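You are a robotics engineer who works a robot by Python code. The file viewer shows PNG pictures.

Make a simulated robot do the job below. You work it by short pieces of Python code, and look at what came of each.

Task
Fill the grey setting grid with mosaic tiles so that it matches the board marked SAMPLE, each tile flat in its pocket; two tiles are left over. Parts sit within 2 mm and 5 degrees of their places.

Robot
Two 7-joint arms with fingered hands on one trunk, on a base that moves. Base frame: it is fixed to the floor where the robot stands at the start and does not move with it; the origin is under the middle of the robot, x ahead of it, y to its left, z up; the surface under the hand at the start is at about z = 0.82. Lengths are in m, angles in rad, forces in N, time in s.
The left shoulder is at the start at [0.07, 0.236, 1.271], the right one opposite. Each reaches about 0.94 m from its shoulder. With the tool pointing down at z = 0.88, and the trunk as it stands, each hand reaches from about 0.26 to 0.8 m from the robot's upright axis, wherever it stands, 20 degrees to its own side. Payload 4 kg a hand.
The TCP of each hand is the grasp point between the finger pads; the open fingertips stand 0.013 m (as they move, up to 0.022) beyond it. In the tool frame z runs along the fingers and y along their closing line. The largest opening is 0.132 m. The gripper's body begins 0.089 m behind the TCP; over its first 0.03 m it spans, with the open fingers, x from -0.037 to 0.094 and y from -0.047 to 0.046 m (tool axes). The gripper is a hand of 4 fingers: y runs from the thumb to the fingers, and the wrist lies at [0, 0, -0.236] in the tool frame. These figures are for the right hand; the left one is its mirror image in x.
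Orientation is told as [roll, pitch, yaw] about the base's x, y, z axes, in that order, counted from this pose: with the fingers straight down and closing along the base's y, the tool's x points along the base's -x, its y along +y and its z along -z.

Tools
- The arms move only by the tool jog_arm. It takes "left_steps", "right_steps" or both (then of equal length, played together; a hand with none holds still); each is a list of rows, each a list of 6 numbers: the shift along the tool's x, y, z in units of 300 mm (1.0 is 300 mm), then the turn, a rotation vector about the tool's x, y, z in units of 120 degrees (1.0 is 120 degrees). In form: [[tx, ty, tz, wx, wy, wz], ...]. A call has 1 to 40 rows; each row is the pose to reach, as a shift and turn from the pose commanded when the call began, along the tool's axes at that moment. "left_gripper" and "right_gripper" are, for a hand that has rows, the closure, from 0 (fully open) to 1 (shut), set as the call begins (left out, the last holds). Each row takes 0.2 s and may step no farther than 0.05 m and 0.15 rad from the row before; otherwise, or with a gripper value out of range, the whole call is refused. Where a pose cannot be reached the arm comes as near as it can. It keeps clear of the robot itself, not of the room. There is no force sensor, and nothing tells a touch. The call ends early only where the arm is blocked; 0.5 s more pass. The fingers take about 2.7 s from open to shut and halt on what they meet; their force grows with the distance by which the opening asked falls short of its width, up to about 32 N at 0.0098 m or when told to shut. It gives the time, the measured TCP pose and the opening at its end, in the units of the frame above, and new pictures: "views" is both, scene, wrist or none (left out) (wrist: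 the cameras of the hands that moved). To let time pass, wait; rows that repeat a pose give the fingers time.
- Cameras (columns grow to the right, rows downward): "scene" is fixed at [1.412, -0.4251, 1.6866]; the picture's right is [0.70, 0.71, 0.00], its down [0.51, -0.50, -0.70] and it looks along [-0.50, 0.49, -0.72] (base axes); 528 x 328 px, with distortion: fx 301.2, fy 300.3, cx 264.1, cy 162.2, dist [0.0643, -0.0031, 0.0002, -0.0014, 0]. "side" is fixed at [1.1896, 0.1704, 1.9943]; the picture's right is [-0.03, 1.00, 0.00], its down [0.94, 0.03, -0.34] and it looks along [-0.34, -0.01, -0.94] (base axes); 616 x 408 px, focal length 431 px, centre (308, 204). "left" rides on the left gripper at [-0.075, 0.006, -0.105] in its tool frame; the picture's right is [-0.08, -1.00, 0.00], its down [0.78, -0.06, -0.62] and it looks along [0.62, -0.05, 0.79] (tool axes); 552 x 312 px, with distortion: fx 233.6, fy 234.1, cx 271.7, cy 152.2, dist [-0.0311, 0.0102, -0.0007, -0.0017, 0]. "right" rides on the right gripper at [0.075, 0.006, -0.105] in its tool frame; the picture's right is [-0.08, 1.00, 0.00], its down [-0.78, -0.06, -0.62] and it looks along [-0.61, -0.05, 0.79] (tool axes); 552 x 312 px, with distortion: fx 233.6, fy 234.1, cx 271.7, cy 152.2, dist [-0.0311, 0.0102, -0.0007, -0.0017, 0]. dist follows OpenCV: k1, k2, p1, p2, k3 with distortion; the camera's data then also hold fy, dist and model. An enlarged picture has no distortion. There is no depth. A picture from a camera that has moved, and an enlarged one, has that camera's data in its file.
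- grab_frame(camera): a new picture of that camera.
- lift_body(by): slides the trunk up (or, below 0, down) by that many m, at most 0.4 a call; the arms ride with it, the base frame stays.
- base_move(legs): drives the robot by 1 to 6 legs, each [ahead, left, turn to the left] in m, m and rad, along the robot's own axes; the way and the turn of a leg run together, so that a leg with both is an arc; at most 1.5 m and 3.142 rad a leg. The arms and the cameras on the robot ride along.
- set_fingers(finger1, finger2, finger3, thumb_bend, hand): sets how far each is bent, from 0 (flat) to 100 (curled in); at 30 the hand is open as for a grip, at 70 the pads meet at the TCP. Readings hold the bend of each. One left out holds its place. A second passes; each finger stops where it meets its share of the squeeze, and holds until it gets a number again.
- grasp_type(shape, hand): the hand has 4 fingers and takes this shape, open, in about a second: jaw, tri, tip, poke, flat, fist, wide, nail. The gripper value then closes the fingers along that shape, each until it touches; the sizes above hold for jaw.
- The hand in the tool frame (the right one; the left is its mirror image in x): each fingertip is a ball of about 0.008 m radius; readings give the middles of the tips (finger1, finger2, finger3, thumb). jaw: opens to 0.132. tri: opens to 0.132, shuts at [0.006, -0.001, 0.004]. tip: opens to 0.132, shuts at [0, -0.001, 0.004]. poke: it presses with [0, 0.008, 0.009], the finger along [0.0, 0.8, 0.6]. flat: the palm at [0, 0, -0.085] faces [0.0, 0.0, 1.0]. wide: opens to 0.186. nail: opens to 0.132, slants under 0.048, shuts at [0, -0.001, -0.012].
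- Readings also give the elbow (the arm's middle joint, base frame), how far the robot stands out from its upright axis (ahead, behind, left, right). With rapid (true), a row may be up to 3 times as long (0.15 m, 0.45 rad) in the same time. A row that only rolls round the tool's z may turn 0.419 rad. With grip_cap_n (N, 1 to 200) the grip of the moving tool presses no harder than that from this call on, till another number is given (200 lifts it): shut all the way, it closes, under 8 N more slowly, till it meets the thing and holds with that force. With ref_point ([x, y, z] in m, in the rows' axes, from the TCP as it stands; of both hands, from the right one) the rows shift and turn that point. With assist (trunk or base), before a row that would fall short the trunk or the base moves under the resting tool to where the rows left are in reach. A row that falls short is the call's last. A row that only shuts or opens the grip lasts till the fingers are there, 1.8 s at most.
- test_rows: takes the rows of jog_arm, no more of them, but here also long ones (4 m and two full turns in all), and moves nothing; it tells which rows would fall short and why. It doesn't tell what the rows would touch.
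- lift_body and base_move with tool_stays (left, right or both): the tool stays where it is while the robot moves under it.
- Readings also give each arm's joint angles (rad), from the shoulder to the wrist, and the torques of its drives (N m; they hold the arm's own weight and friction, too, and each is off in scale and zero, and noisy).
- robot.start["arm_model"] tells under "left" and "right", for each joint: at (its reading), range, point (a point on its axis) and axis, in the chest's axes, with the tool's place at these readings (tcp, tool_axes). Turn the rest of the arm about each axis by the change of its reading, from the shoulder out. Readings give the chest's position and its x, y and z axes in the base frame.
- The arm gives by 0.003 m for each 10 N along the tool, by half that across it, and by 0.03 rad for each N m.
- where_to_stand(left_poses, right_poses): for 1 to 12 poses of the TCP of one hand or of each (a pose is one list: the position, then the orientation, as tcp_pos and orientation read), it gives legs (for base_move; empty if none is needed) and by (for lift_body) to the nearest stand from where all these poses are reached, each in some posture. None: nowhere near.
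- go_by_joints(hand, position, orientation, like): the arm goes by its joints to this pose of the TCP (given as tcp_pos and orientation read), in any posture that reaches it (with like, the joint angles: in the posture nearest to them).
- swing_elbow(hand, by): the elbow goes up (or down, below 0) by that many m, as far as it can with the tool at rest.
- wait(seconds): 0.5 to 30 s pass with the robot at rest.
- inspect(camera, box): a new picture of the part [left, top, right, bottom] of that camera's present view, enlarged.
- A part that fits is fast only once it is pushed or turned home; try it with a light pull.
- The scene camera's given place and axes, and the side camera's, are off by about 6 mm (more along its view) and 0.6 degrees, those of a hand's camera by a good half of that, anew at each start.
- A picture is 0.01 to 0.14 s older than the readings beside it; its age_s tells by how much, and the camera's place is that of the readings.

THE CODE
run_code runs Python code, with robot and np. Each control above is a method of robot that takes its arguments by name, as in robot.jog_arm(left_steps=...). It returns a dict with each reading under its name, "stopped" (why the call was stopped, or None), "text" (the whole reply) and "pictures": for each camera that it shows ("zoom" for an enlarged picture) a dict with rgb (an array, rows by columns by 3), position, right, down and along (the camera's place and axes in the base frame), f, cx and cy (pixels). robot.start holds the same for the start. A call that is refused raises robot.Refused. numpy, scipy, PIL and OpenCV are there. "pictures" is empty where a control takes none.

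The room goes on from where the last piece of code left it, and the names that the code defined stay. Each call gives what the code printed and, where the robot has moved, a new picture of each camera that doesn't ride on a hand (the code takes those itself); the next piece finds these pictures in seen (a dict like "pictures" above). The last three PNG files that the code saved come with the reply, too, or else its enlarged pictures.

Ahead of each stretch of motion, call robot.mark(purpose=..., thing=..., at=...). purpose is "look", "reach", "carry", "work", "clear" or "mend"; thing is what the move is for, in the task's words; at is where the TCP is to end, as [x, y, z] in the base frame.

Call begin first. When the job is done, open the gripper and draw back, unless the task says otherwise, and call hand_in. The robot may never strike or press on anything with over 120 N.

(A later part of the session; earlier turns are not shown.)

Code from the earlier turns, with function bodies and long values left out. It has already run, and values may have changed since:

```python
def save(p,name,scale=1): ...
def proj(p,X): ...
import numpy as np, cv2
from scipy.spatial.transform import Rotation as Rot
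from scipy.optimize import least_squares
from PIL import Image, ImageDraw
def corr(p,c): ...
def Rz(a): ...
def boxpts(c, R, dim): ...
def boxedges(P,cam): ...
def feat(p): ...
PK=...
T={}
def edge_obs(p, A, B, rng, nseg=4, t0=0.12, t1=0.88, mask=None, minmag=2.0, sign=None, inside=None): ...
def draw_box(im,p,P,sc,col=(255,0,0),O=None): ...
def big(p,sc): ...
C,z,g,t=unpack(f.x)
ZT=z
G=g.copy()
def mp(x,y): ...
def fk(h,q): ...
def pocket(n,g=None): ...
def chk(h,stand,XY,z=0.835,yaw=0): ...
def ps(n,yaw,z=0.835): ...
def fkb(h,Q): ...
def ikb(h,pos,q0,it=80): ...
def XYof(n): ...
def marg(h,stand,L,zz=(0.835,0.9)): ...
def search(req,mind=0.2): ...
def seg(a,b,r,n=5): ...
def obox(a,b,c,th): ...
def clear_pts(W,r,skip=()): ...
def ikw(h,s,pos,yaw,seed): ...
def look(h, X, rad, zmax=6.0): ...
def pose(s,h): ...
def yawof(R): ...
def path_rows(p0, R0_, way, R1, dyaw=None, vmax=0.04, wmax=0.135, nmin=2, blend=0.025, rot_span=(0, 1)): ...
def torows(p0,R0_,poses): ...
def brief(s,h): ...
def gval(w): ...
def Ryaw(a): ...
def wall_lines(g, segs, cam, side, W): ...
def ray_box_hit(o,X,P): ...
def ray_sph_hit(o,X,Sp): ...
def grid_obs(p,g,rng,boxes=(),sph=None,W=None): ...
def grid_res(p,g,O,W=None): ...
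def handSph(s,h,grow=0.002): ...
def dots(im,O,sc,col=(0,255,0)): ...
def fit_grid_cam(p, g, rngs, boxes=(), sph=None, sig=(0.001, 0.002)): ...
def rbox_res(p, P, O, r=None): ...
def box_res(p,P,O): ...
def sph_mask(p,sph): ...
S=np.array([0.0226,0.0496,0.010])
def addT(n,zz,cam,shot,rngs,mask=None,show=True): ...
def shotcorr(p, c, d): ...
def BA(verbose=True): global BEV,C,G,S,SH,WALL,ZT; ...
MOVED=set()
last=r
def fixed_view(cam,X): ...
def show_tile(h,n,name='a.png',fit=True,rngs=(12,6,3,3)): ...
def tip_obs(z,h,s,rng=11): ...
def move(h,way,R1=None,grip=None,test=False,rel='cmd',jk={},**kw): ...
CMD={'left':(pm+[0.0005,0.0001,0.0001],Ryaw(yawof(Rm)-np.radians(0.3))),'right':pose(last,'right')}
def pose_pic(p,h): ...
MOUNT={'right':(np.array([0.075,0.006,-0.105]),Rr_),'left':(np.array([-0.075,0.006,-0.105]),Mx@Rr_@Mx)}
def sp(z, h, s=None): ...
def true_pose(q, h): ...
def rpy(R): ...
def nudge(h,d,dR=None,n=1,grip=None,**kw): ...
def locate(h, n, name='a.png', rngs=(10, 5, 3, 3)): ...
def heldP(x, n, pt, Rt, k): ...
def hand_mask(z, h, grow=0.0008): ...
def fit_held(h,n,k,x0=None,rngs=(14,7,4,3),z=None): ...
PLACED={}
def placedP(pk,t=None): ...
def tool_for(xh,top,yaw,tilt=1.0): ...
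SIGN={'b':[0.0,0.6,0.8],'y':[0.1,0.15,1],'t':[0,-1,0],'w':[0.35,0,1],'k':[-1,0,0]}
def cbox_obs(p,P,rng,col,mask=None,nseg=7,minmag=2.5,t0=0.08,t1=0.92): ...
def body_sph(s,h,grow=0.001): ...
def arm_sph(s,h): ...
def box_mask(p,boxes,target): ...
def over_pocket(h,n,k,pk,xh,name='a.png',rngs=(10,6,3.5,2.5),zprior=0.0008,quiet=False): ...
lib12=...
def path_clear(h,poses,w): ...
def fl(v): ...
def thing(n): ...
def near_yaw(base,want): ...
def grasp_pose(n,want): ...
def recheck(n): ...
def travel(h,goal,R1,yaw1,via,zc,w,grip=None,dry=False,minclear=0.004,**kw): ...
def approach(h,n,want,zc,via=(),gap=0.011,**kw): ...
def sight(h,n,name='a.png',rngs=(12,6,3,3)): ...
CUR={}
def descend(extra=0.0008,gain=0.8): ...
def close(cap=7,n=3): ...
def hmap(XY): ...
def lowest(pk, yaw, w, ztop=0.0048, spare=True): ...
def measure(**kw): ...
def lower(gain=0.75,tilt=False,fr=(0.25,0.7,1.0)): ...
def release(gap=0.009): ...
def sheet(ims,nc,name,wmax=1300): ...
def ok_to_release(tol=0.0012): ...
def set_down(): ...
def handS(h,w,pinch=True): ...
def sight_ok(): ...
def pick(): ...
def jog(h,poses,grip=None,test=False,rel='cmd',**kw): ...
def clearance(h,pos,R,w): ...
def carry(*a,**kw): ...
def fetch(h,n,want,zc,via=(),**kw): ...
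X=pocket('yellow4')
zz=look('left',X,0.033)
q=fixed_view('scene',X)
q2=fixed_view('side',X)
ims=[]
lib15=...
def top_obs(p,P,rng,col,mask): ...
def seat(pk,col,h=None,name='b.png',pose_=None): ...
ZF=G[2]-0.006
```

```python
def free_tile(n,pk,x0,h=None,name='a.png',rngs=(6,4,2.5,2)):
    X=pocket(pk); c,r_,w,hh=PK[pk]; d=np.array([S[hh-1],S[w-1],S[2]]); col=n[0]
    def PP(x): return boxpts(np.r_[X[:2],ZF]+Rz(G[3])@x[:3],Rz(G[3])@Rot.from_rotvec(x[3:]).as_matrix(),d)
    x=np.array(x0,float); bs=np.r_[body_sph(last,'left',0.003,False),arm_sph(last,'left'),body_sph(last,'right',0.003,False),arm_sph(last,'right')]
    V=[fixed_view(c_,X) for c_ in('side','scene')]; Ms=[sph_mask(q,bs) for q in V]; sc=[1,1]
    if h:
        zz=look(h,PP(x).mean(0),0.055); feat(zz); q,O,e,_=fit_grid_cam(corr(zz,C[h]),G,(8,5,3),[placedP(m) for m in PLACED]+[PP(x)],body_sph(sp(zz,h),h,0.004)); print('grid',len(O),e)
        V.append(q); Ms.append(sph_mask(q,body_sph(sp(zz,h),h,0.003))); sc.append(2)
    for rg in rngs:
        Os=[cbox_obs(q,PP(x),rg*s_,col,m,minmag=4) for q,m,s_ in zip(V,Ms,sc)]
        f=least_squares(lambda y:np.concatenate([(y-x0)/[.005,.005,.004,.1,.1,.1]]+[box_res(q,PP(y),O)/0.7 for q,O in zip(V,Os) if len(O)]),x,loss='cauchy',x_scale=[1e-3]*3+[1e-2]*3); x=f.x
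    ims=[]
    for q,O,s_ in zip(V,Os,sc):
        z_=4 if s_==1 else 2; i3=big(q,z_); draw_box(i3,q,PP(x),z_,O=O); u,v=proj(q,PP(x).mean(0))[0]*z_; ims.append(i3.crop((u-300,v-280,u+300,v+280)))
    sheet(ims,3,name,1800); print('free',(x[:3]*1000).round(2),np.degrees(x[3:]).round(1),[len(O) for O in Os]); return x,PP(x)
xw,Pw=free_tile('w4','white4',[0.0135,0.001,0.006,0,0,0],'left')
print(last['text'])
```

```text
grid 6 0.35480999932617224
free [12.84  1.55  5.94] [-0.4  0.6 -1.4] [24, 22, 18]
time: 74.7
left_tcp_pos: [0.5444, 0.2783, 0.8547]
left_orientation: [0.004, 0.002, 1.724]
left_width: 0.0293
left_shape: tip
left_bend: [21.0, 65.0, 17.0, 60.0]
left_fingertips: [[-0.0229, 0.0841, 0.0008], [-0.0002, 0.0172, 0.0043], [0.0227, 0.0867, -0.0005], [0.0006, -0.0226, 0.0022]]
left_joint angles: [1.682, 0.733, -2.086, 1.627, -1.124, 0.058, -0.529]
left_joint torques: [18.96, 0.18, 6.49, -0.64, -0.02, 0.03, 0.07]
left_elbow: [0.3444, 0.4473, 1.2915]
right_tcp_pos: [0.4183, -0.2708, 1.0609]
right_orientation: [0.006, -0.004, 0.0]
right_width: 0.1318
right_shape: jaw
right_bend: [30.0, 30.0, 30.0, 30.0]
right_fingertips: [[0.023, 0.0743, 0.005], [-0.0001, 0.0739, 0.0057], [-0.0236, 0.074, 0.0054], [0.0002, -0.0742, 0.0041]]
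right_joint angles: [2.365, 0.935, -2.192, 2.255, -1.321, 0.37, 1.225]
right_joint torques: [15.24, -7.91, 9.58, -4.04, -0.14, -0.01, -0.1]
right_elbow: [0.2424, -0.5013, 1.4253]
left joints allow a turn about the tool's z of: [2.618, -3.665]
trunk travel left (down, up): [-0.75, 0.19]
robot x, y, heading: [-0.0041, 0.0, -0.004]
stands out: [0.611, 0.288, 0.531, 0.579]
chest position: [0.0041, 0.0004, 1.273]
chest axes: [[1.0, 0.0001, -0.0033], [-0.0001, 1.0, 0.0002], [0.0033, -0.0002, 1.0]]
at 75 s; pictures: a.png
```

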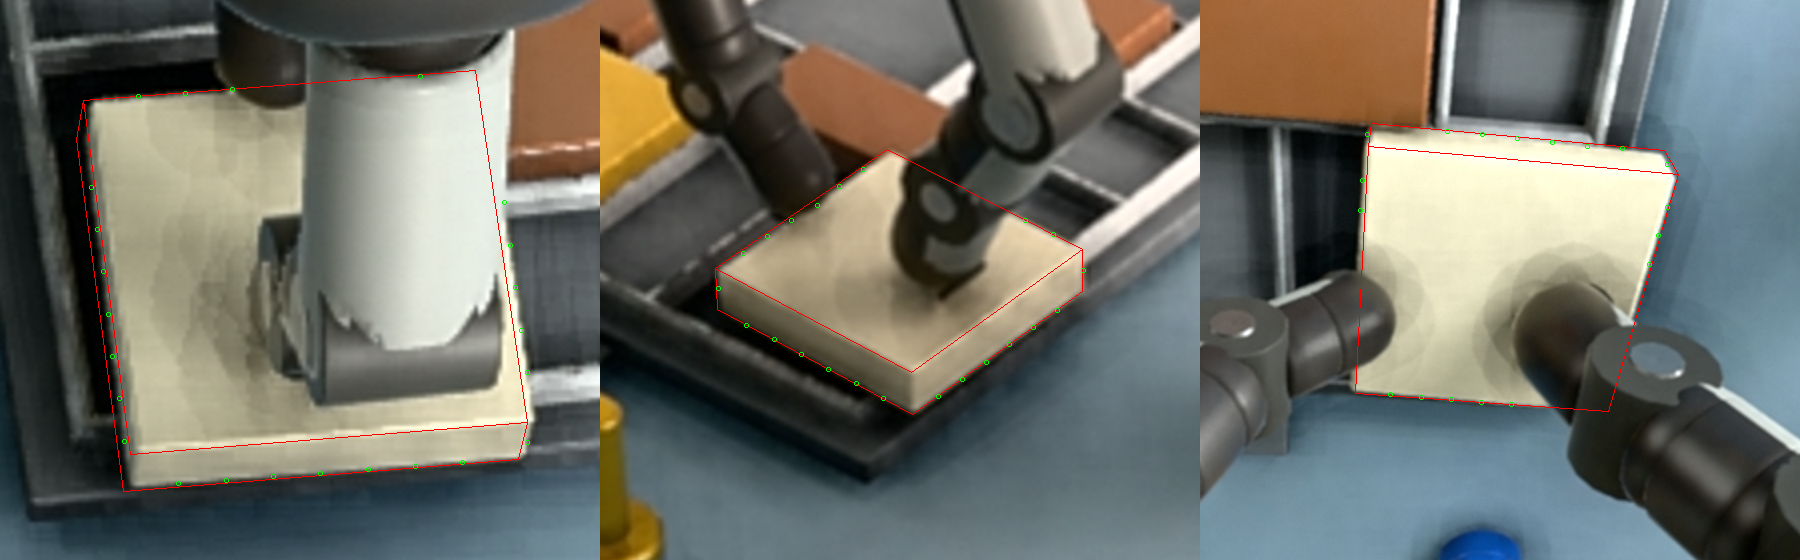

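```python
h='left'; n='w4'; pk='white4'; cen=Pw[:4].mean(0); yaw=G[3]+np.pi/2+xw[5]
robot.mark(purpose='mend',thing='large white mosaic tile that slipped',at=fl(cen+[0,0,0.0047]))
pc,Rc=CMD[h]; off=np.array([0.0016,0.0015,0.002])  # true minus commanded here
tg=cen+[0,0,0.019]-off
r=jog(h,[(pc+[0,0,0.007],Rc),(pc+(tg-pc)*[0.3,0.3,0]+[0,0,0.01],Rc),(pc+(tg-pc)*[0.7,0.7,0]+[0,0,0.009],Ryaw(yaw)),(tg,Ryaw(yaw)),(tg,Ryaw(yaw))],grip=gval(0.060))
xw,Pw=free_tile('w4','white4',xw,'left')
```

```text
5 rows l t=76.6 stop=None tcp=[0.5525 0.2789 0.8601] rpy=[ 0.11  0.   97.35] w=0.0588 tips=[0.0004 0.0378 0.0045] [ 0.0002 -0.0392  0.004 ] q=[ 1.69  0.72 -2.08  1.59 -1.13  0.08 -0.57] chest=1.273 | vs cmd [-0.2  0.4  1.3] [-0.01  0.11 -0.1 ] vs aim [-0.2  0.4  1.3]
grid 4 0.7947500758933743
free [12.37  2.83  4.77] [-0.5  0.5 -1.5] [20, 20, 30]
at 77 s; pictures: scene, side, a.png
```

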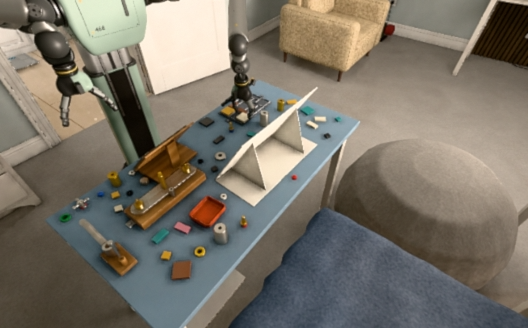

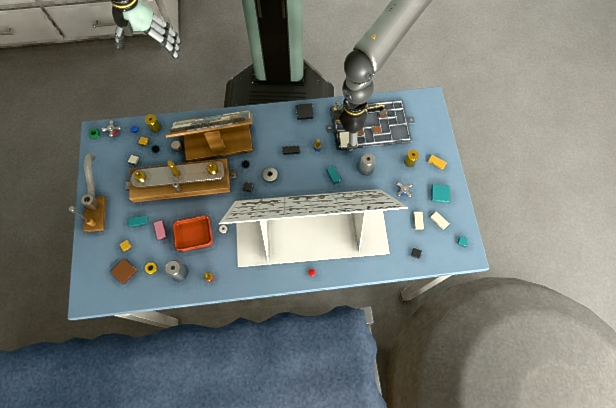

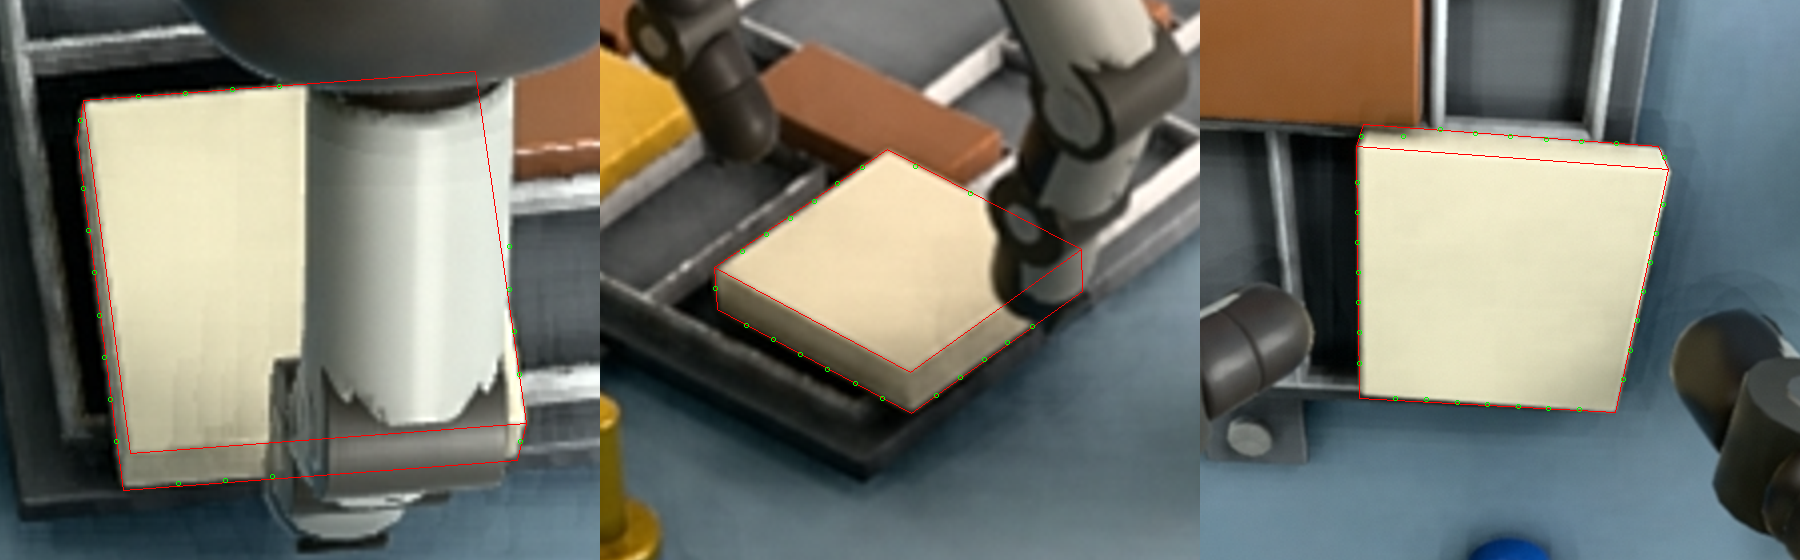

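```python
lib16=r'''
SEAT={}
def placedP(pk,t=None):
    c,r,w,hh=PK[pk]; X=pocket(pk); d=np.array([S[hh-1],S[w-1],S[2]]); x=SEAT.get(pk,np.zeros(3))
    return boxpts(np.r_[X[:2],ZF]+Rz(G[3])@[x[0],x[1],0],Rz(G[3]+x[2]),d)
def tile_marks(q,rng,boxes,sph):
    out=[]; cam=np.array(q['position']); m0=sph_mask(q,sph); H,Wd=m0.shape
    for P in boxes: cv2.fillConvexPoly(m0,cv2.convexHull(np.round(proj(q,P)-0.5).astype(np.int32)),1.0)
    for pk,n in PLACED.items():
        if pk not in SEAT: continue
        P=placedP(pk)
        if ((P-cam)@q['along']).min()<0.05: continue
        uv=proj(q,P)
        if uv[:,0].max()<0 or uv[:,0].min()>Wd or uv[:,1].max()<0 or uv[:,1].min()>H: continue
        O=top_obs(q,P,rng,n[0],m0); O=O[(O[:,1]<4)&(O[:,4]>5)]
        if len(O): out.append((P,O))
    return out
def survey(pks=None):
    for pk in (pks or PLACED):
        x,x2,_=seat(pk,PLACED[pk][0],name=None); SEAT[pk]=np.clip(x[[0,1,5]],[-0.0008,-0.0008,-0.03],[0.0008,0.0008,0.03])
'''
open('lib16.py','w').write(lib16); exec(lib16)
src=lib12[lib12.index('def over_pocket'):]
src=src.replace("Of=[np.zeros((0,5))]*2\n","Of=[np.zeros((0,5))]*2; Om=tile_marks(shotcorr(zz,C[h],x[6:]),r_*0.8,[P],sph)\n")
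src=src.replace("            return np.concatenate(r)","            qq=shotcorr(zz,C[h],x[6:]); r+=[box_res(qq,P_,O_)/2.0 for P_,O_ in Om]\n            return np.concatenate(r)")
src=src.replace("len(Of[0])]); parts","len(Of[0]),len(Of[1])]); parts").replace("dots(im2,Og,1.6);","dots(im2,Og,1.6); [dots(im2,O_,1.6,(255,0,255)) for _,O_ in Om];")
src=src.replace("sph=body_sph(s,h,0.003)","sph=body_sph(s,h,0.002)").replace("loss='soft_l1'","loss='soft_l1' if it<2 else 'cauchy'")
open('lib17.py','w').write(src); exec(src)
survey()
cen=np.r_[pocket(pk)[:2],0]+Rz(G[3])@[0.0126,0.0022,0]+[0,0,0.8418]
pm=pose(last,h)[0]; d=cen+[0,0,0.0044]-pm; print(d)
pc,Rc=CMD[h]; r=jog(h,[(pc+d*[1,1,f_],Rc) for f_ in(0.35,0.8,1.0)])
r=nudge(h,[0,0,0],n=1,grip=1.0,grip_cap_n=4.5)
CUR.update(h=h,n=n,k=0,w=S[1],pk=pk,xh=np.r_[0,0,0.0044,0,0,0],dz=0.0024); measure()
```

```text
seat brown2v flat fit mm [-0.43  0.22] yaw 0.9 res 0.22 | free z -0.51 tilt [0.8 0.8] res 0.13 [3, 9]
seat brown2h flat fit mm [-0.09 -0.11] yaw 1.2 res 0.13 | free z -0.04 tilt [-0.4 -1. ] res 0.1 [4, 6]
seat brown1f flat fit mm [-0.62  0.17] yaw 0.7 res 0.13 | free z -0.2 tilt [0.9 0.8] res 0.17 [11, 2]
seat brown1n flat fit mm [0.09 0.21] yaw -0.4 res 0.13 | free z 0.05 tilt [-0.2  0.5] res 0.13 [4, 0]
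seat yellow4 flat fit mm [-0.27 -0.1 ] yaw 0.1 res 0.14 | free z 0.11 tilt [0.6 0.7] res 0.04 [1, 11]
[ 0.0014  0.0017 -0.0139]
3 rows l t=78.1 stop=None tcp=[0.5524 0.2804 0.8469] rpy=[ 0.    0.   97.35] w=0.0591 tips=[0.0004 0.0378 0.0045] [ 0.0002 -0.0392  0.004 ] q=[ 1.7   0.7  -2.13  1.59 -1.09  0.09 -0.56] chest=1.268 | vs cmd [-1.7  0.2  2. ] [-0.   0.  -0.1] vs aim [-1.7  0.2  2. ]
1 rows l t=79.6 stop=None tcp=[0.5525 0.2804 0.847 ] rpy=[ 0.    0.   97.35] w=0.0449 tips=[-0.0002  0.0299  0.0047] [-0.0001 -0.0321  0.0032] q=[ 1.7   0.7  -2.13  1.59 -1.09  0.09 -0.56] chest=1.268 | vs cmd [-1.6  0.2  2.1] [-0.   0.  -0.1] vs aim [-1.6  0.2  2.1]
held [-0.43 -0.63  5.21] [ 0.4 -1.2  0.3] obs [(21, 0.2), (9, 1.0), (13, 0.6), (12, 0.8), (9, 0.5)] true-cmd [-1.2  0.   1.7] true-read [ 0.5 -0.2 -0.4]
  bottom vs pocket (grid axes) mm [12.29  2.59 -0.51] yaw -1.69 tilt [-0.2 -1.1]
at 80 s; pictures: scene, side, a.png
```

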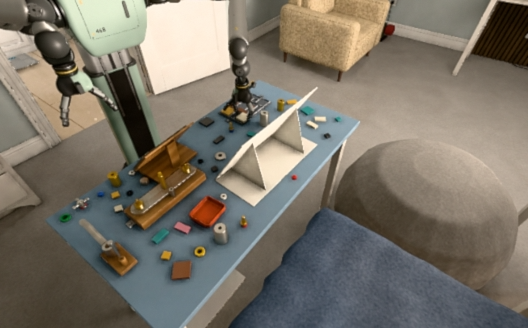

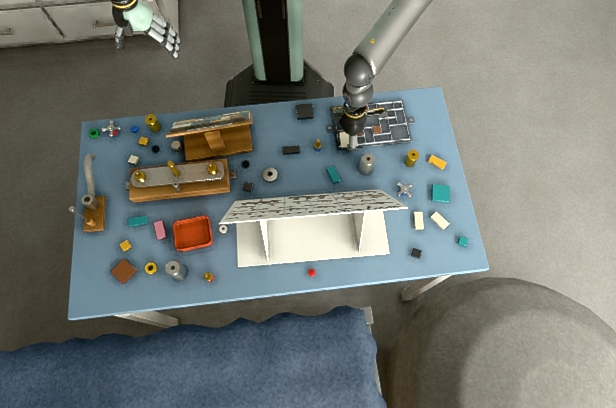

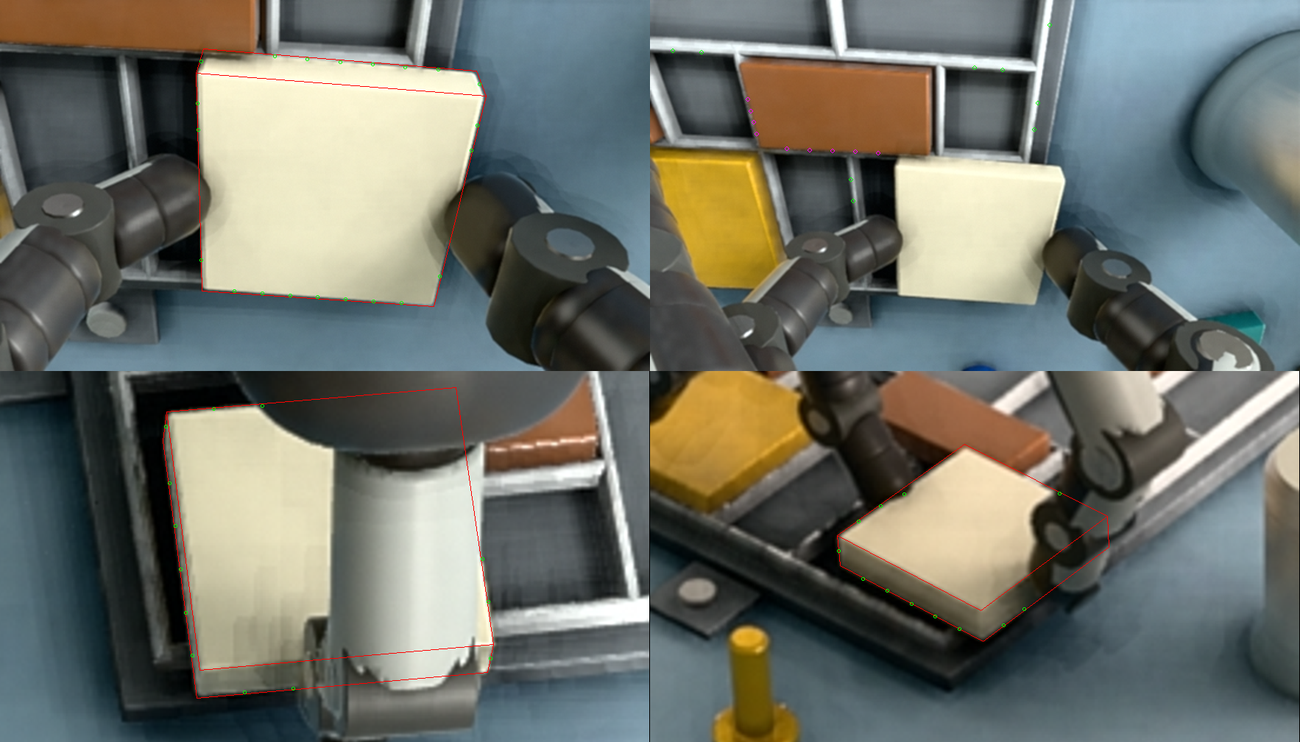

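```python
M_=CUR['M']; pc,Rc=CMD[h]; dR=Rz(-M_['ye']); d=-M_['e']*[1,1,0]; up=0.0022-M_['e'][2]
r=jog(h,[(pc+[0,0,up+0.001],Rc),(pc+d*0.45+[0,0,up+0.001],Rz(-M_['ye']/2)@Rc),(pc+d*0.85+[0,0,up+0.0005],dR@Rc),(pc+d+[0,0,up],dR@Rc)])
measure()
if ok_to_release() and last[h+'_width']>0.043: release()
else: print('NOT RELEASED')
```

```text
4 rows l t=80.9 stop=None tcp=[0.542  0.275  0.8498] rpy=[ 0.34  0.11 99.18] w=0.0448 tips=[-0.0002  0.0299  0.0047] [ 0.0003 -0.032   0.0035] q=[ 1.7   0.72 -2.12  1.64 -1.11  0.07 -0.51] chest=1.268 | vs cmd [-0.4 -0.8  2.2] [-0.17  0.32  0.04] vs aim [-0.4 -0.8  2.2]
held [-0.66 -0.58  5.46] [ 0.4 -0.2  0.4] obs [(22, 0.3), (12, 0.7), (12, 0.5), (17, 0.5), (15, 0.6)] true-cmd [-0.5 -1.2  0.6] true-read [-0.1 -0.4 -1.5]
  bottom vs pocket (grid axes) mm [ 0.43 -1.16  0.92] yaw 0.01 tilt [-0.2 -0.3]
1 rows l t=82.4 stop=None tcp=[0.5417 0.2751 0.8497] rpy=[ 0.4   0.11 99.18] w=0.0578 tips=[0.0002 0.0376 0.0048] [ 0.0001 -0.0377  0.0031] q=[ 1.7   0.72 -2.12  1.64 -1.11  0.07 -0.51] chest=1.268 | vs cmd [-0.7 -0.7  2.1] [-0.18  0.38  0.04] vs aim [-0.7 -0.7  2.1]
seat white4 flat fit mm [0.3  0.27] yaw 0.1 res 0.45 | free z 0.28 tilt [-0.3  0.5] res 0.19 [7, 10, 20]
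at 82 s; pictures: scene, side, a.png, b.png
```

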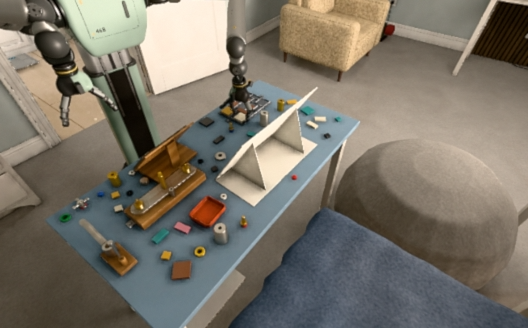

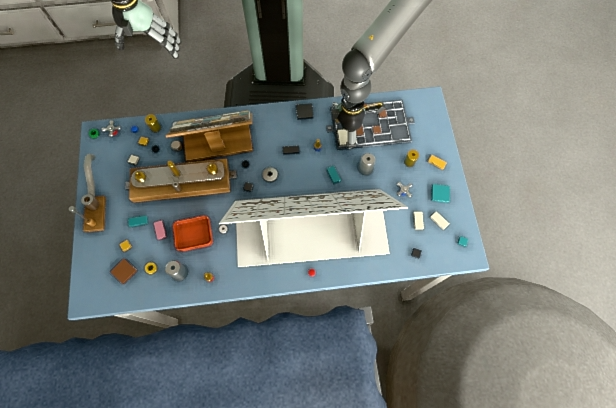

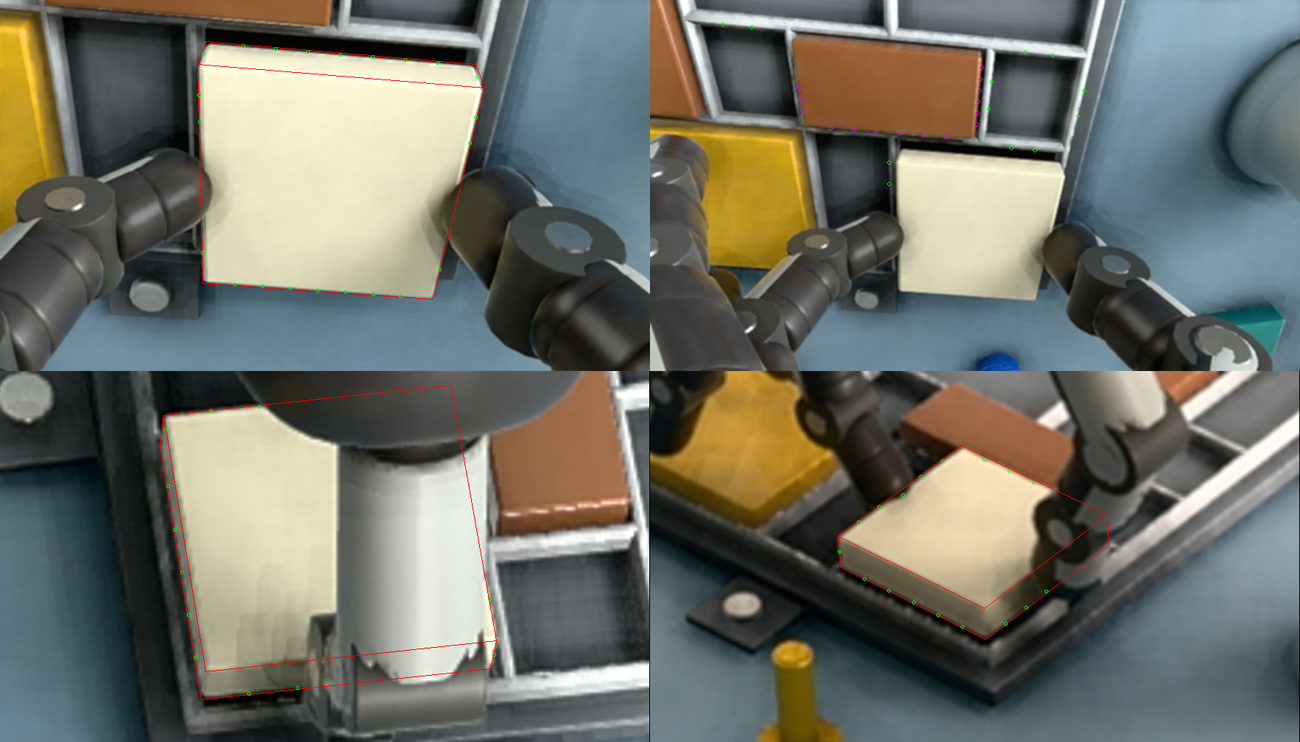

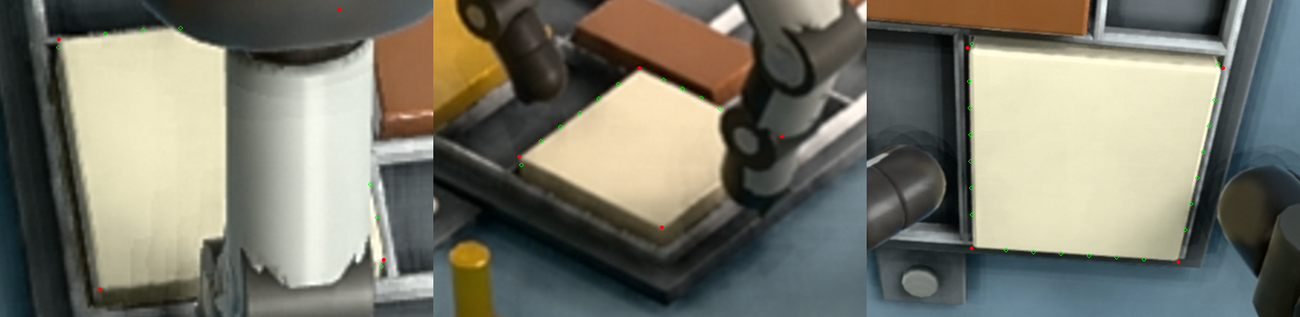

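```python
descend.__defaults__=(0.0008,0.7)
def close(cap=6,n=1,press=0.0012):
    h=CUR['h']; r=nudge(h,[0,0,-press],n=n,grip=1.0,grip_cap_n=cap); MOVED.add(CUR['n']); print('  torques',last[h+'_joint torques']); return r
recheck('k2')
approach('left','k2',96,0.882,via=[(0.50,0.19),(0.53,0.125)])
survey()
```

```text
recheck k2 18 0.3 [ 0.2  0.  -0.4]
plan 10 rows; clearance 0.020 cart; every row is in reach left fingertips at the last pose, as now bent (base frame): [[0.484, 0.12, 0.868], [0.551, 0.105, 0.851], [0.491, 0.075, 0.867], [0.626, 0.113, 0.853]]
10 rows l t=84.8 stop=None tcp=[0.5877 0.1078 0.8583] rpy=[ 0.11 -0.06 96.89] w=0.0321 tips=[0.0002 0.0249 0.0051] [ 0.     -0.0269  0.0039] q=[ 1.63  0.29 -2.02  1.36 -1.16  0.15 -0.37] chest=1.270 | vs cmd [-1.1 -1.3  3.9] [0.04 0.12 0.27] vs aim [-1.1 -1.3  3.9]
sight k2 28 rms 0.66 true-read [-0.4  1.4 -0.2] true-cmd [-1.5  0.1  3.7] to go [  0.5  -0.1 -23.7] yaw -0.3
seat brown2v flat fit mm [-0.37  0.44] yaw 0.1 res 0.33 | free z -0.36 tilt [-0.3  1. ] res 0.16 [13, 10]
seat brown2h flat fit mm [ 0.26 -0.02] yaw 0.8 res 0.16 | free z -0.15 tilt [-0.7  0. ] res 0.2 [12, 8]
seat brown1f flat fit mm [-0.6   0.15] yaw 0.6 res 0.22 | free z -0.37 tilt [-0.6  1.5] res 0.15 [11, 6]
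seat brown1n flat fit mm [-0.59  0.17] yaw 0.4 res 0.17 | free z -0.22 tilt [-1.5  1.5] res 0.21 [10, 6]
seat yellow4 flat fit mm [-0.4   0.09] yaw 0.4 res 0.16 | free z -0.31 tilt [0.5 0.2] res 0.11 [14, 9]
seat white4 flat fit mm [-0.16  0.5 ] yaw 0.0 res 0.16 | free z -0.14 tilt [0.1 0.4] res 0.16 [14, 13]
at 85 s; pictures: scene, side, a.png
```

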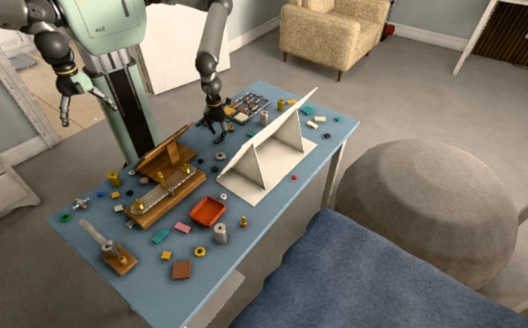

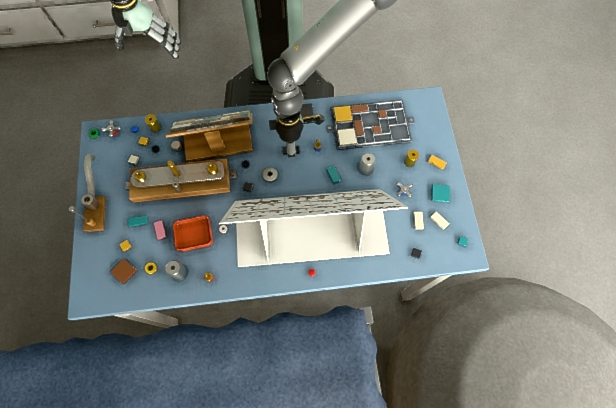

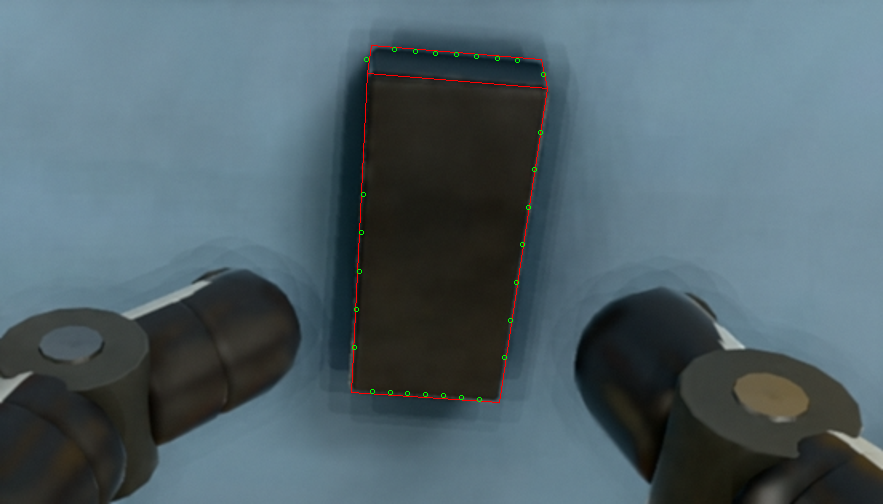

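```python
def lift_check(pk,dzs=(0.005,0.014,0.026)):
    h,n=CUR['h'],CUR['n']; robot.mark(purpose='carry',thing=thing(n),at=fl(pocket(pk)+[0,0,0.016]))
    pc,Rc=CMD[h]; jog(h,[(pc+[0,0,dz],Rc) for dz in dzs]); xh,im,zh=fit_held(h,n,CUR['k']); im.resize((700,400)).save('c.png'); CUR['xh0']=xh; return xh
pick(); xh=lift_check('black2')
```

```text
4 rows l t=86.0 stop=None tcp=[0.589  0.1078 0.8336] rpy=[-0.06  0.11 96.37] w=0.0338 tips=[0.0002 0.0249 0.0051] [ 0.     -0.0262  0.004 ] q=[ 1.59  0.28 -2.04  1.32 -1.13  0.13 -0.4 ] chest=1.271 | vs cmd [-0.1 -1.2  3.6] [-0.11 -0.07  0.07] vs aim [-0.1 -1.2  3.6]
  height over table 13.7 dtorque [-2.67 -0.67 -2.29 -0.17 -0.21  0.   -0.1 ]
1 rows l t=86.6 stop=None tcp=[0.5898 0.1083 0.8344] rpy=[-0.17  0.11 96.37] w=0.0312 tips=[-0.0001  0.0229  0.0052] [-0.0001 -0.0247  0.0027] q=[ 1.59  0.28 -2.04  1.31 -1.13  0.13 -0.4 ] chest=1.271 | vs cmd [ 0.7 -0.7  5.6] [-0.09 -0.18  0.07] vs aim [ 0.7 -0.7  5.6]
  torques [17.74, -0.13, 4.24, -0.67, -0.06, 0.14, 0.08]
Traceback (most recent call last):
  File "code65", line 5, in <module>
    pick(); xh=lift_check('black2')
    ~~~~^^
  File "code50", line 12, in pick
    assert CUR['w']-0.0055<w<CUR['w']+0.003,'width wrong'
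           ^^^^^^^^^^^^^^^^^^^^^^^^^^^^^^^^
AssertionError: width wrong
at 87 s; pictures: scene, side
```

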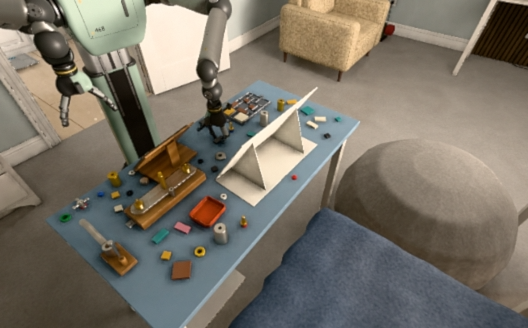

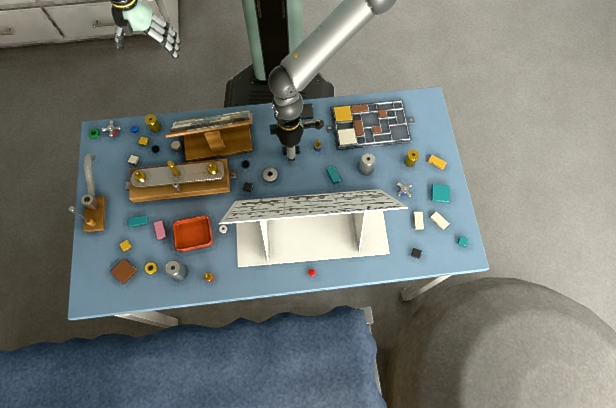

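```python
r=nudge('left',[0,0,0],n=1,grip=1.0,grip_cap_n=7); print(last['left_joint torques'],last['left_bend'])
save(look('left',[*T['k2'][:2],ZT+0.01],0.034),'a.png',1.3)
```

```text
1 rows l t=87.3 stop=None tcp=[0.5905 0.1078 0.8346] rpy=[-0.52  0.06 96.31] w=0.0199 tips=[-0.0001  0.0177  0.0053] [-0.0001 -0.022   0.005 ] q=[ 1.59  0.28 -2.04  1.31 -1.12  0.12 -0.4 ] chest=1.271 | vs cmd [ 1.4 -1.2  5.8] [-0.   -0.52  0.01] vs aim [ 1.4 -1.2  5.8]
[16.63, -0.12, 3.58, 0.33, -0.45, 0.83, 0.07] [1.0, 65.0, 4.0, 63.0]
at 87 s; pictures: scene, side, a.png
```

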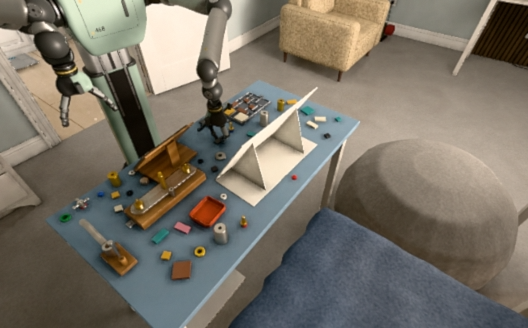

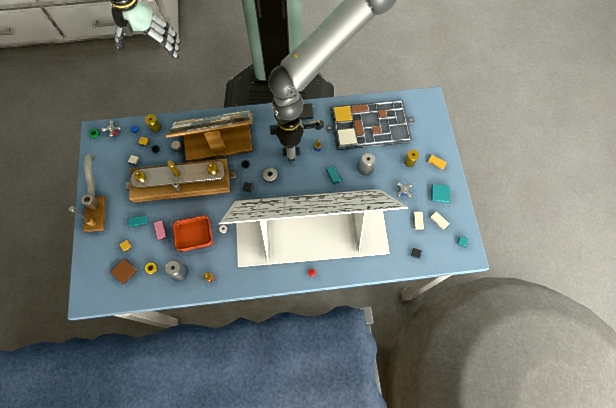

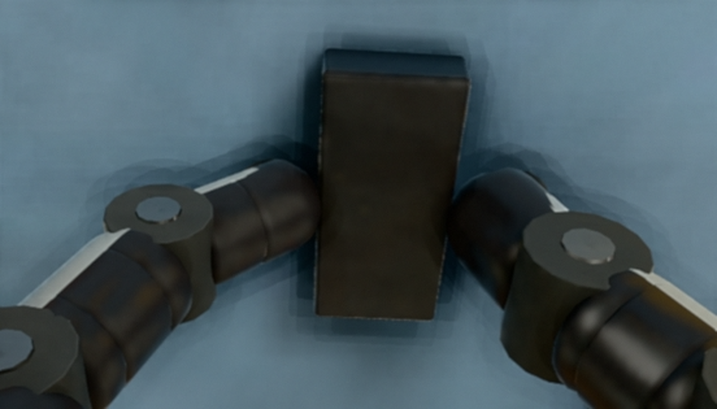

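```python
def close(cap=7,n=1):
    h=CUR['h']; r=nudge(h,[0,0,0],n=n,grip=1.0,grip_cap_n=cap); MOVED.add(CUR['n']); return r
def press_force(h,t0,q0):
    # upward force on the tips from the change of the torques that carry the arm
    p_,R_,pts_,axs_=fk(h,np.array(last[h+'_joint angles'])); j=np.cross(axs_,p_-pts_)[:,2]; dt=np.array(last[h+'_joint torques'])-t0
    return -(j[2]*dt[2]+j[1]*dt[1]*0.3)/(j[2]**2+0.3*j[1]**2)
def pick():
    h=CUR['h']; assert sight_ok(),'sight doubtful'
    t0=np.array(last[h+'_joint torques']); descend(); F=press_force(h,t0,None); hh=pose(last,h)[0][2]-ZT; print('  press ~%.1f N'%F)
    if F<1.5 and hh>0.0152: nudge(h,[0,0,-min(0.002,hh-0.014)],n=1)
    close(); w=last[h+'_width']
    assert CUR['w']-0.0058<w<CUR['w']+0.002,'width wrong'
xh=lift_check('black2',dzs=(0.005,0.014,0.028))
```

```text
3 rows l t=89.0 stop=None tcp=[0.5892 0.1095 0.8588] rpy=[ 0.11  0.   96.26] w=0.0195 tips=[0.0001 0.0147 0.0049] [ 0.0001 -0.021   0.0034] q=[ 1.66  0.29 -2.05  1.37 -1.14  0.17 -0.36] chest=1.266 | vs cmd [0.1 0.5 2. ] [-0.01  0.11 -0.04] vs aim [0.1 0.5 2. ]
held mm [-0.04 -2.34  5.  ] deg [-1.64  0.39 -0.64] sd [0.25 0.13 0.56] [1.  0.7 0.3] n 24 rms 0.19
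at 89 s; pictures: scene, side, c.png
```

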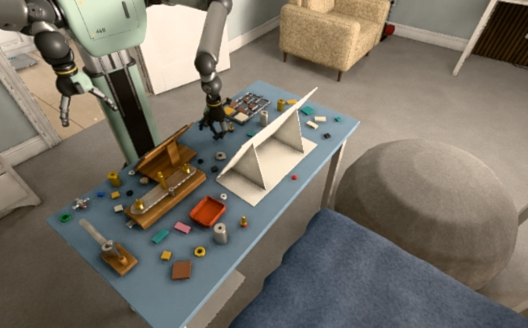

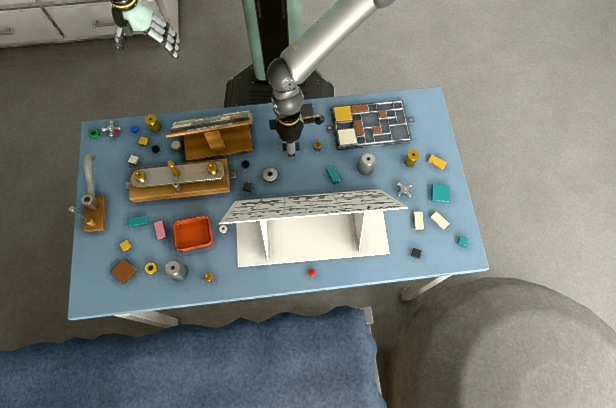

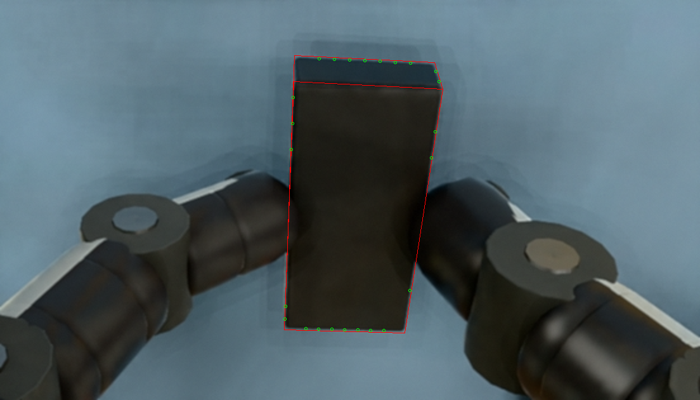

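```python
_travel=travel
def travel(h,goal,R1,yaw1,via,zc,w,grip=None,**kw):
    return _travel(h,goal,R1,yaw1,via,max(zc,CMD[h][0][2]+0.004),w,grip,**kw)
carry('black2',189,0.88,via=[(0.525,0.15),(0.51,0.24)],xh=xh*[1,1,1,0,0,1])
```

```text
lowest [4.  1.2] release at 4.6
plan 15 rows; clearance 0.014 cart; every row is in reach left fingertips at the last pose, as now bent (base frame): [[0.521, 0.26, 0.853], [0.535, 0.326, 0.852], [0.567, 0.265, 0.854], [0.529, 0.361, 0.853]]
15 rows l t=93.1 stop=None tcp=[0.5323 0.3406 0.8559] rpy=[   0.17   -0.11 -171.37] w=0.0195 tips=[0.0001 0.0147 0.0049] [ 0.0001 -0.021   0.0034] q=[ 1.61  0.91 -1.93  1.63 -1.23  0.    0.87] chest=1.267 | vs cmd [-0.6 -0.   0.4] [-0.19  0.09 -0.19] vs aim [-0.6 -0.   0.4]
held [ 0.04 -2.34  4.96] [-1.8 -0.7 -0.6] obs [(22, 0.3), (32, 0.2), (4, 0.6), (4, 1.0), (33, 0.6)] true-cmd [-1.5  0.6  0.5] true-read [-0.9  0.6  0.1]
  bottom vs pocket (grid axes) mm [-0.47  0.31  9.11] yaw 0.37 tilt [0.5 2.1]
at 93 s; pictures: scene, side, a.png
```

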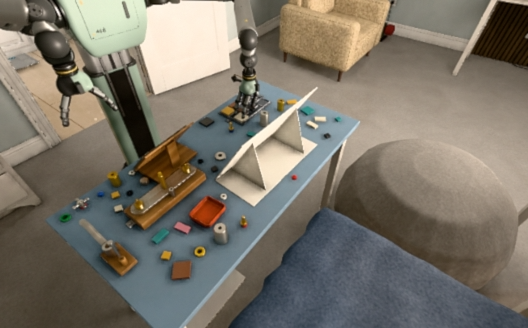

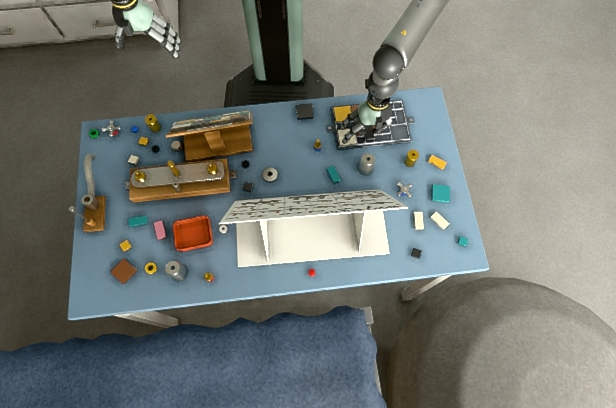

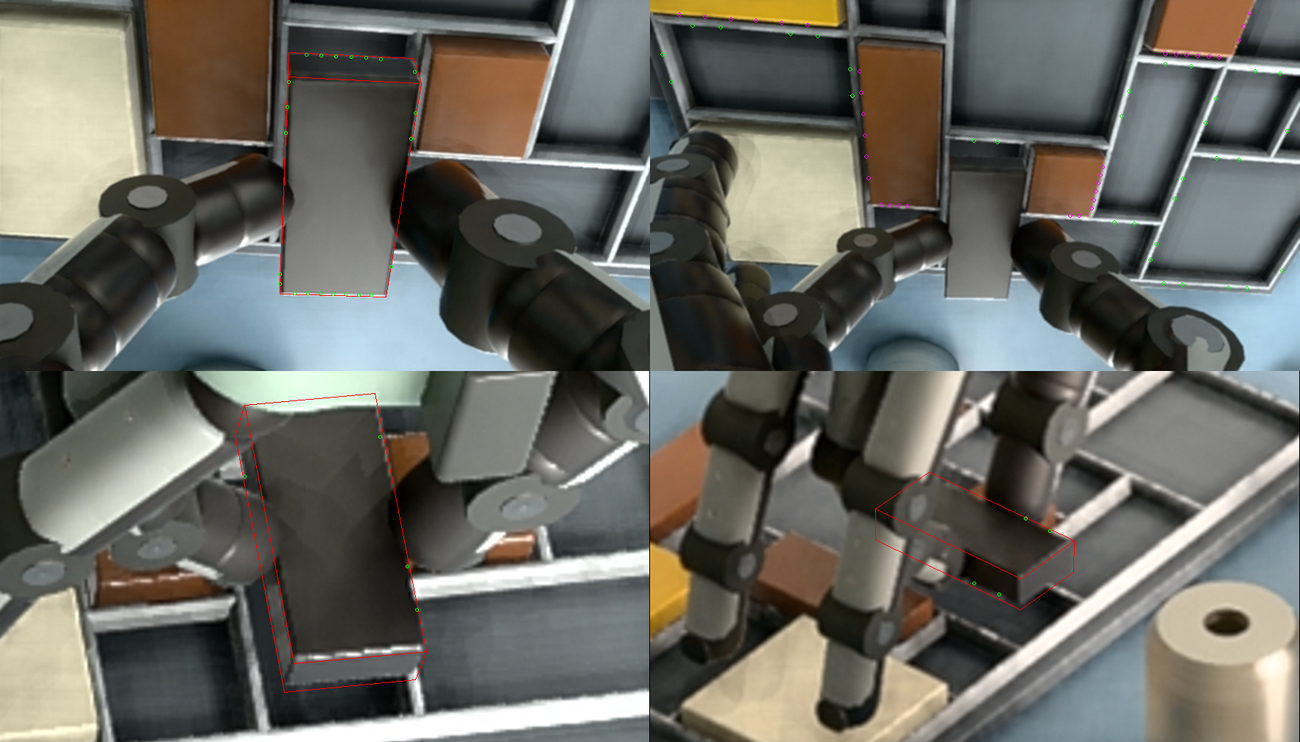

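```python
_measure=measure
def measure(**kw):
    _measure(**kw); M_=CUR['M']; aim=M_['RR'][:,1]*0.2*(M_['xh'][1]+0.0003); M_['e']=M_['e']-aim*[1,1,0]
CUR['M']['e']=CUR['M']['e']-CUR['M']['RR'][:,1]*0.2*(-0.002)*[1,1,0]
CUR['dz']=0.0042
set_down()
```

```text
3 rows l t=94.0 stop=None tcp=[0.5313 0.3418 0.8525] rpy=[   0.17   -0.11 -171.37] w=0.0195 tips=[0.0001 0.0147 0.0049] [ 0.0001 -0.021   0.0034] q=[ 1.6   0.91 -1.93  1.62 -1.23  0.    0.86] chest=1.267 | vs cmd [-1.9  0.9  1.9] [-0.19  0.09  0.18] vs aim [-1.9  0.9  1.9]
held [ 0.18 -2.48  5.12] [-2.6 -0.7 -0.3] obs [(18, 0.4), (31, 0.3), (5, 1.1), (5, 1.0), (32, 0.6)] true-cmd [-1.6  0.4  1.4] true-read [ 0.3 -0.4 -0.5]
  bottom vs pocket (grid axes) mm [-0.1   0.41  4.99] yaw 0.14 tilt [0.3 2.8]
1 rows l t=95.5 stop=None tcp=[0.5315 0.3416 0.8528] rpy=[   0.17   -0.11 -171.37] w=0.0312 tips=[0.0005 0.0238 0.0051] [ 0.0002 -0.0248  0.0039] q=[ 1.6   0.91 -1.93  1.62 -1.23  0.    0.86] chest=1.267 | vs cmd [-1.7  0.7  2.2] [-0.19  0.09  0.18] vs aim [-1.7  0.7  2.2]
seat black2 flat fit mm [-0.54  0.96] yaw -1.1 res 0.5 | free z -0.3 tilt [-0.7  3.9] res 0.24 [9, 4, 12]
at 96 s; pictures: scene, side, a.png, b.png
```

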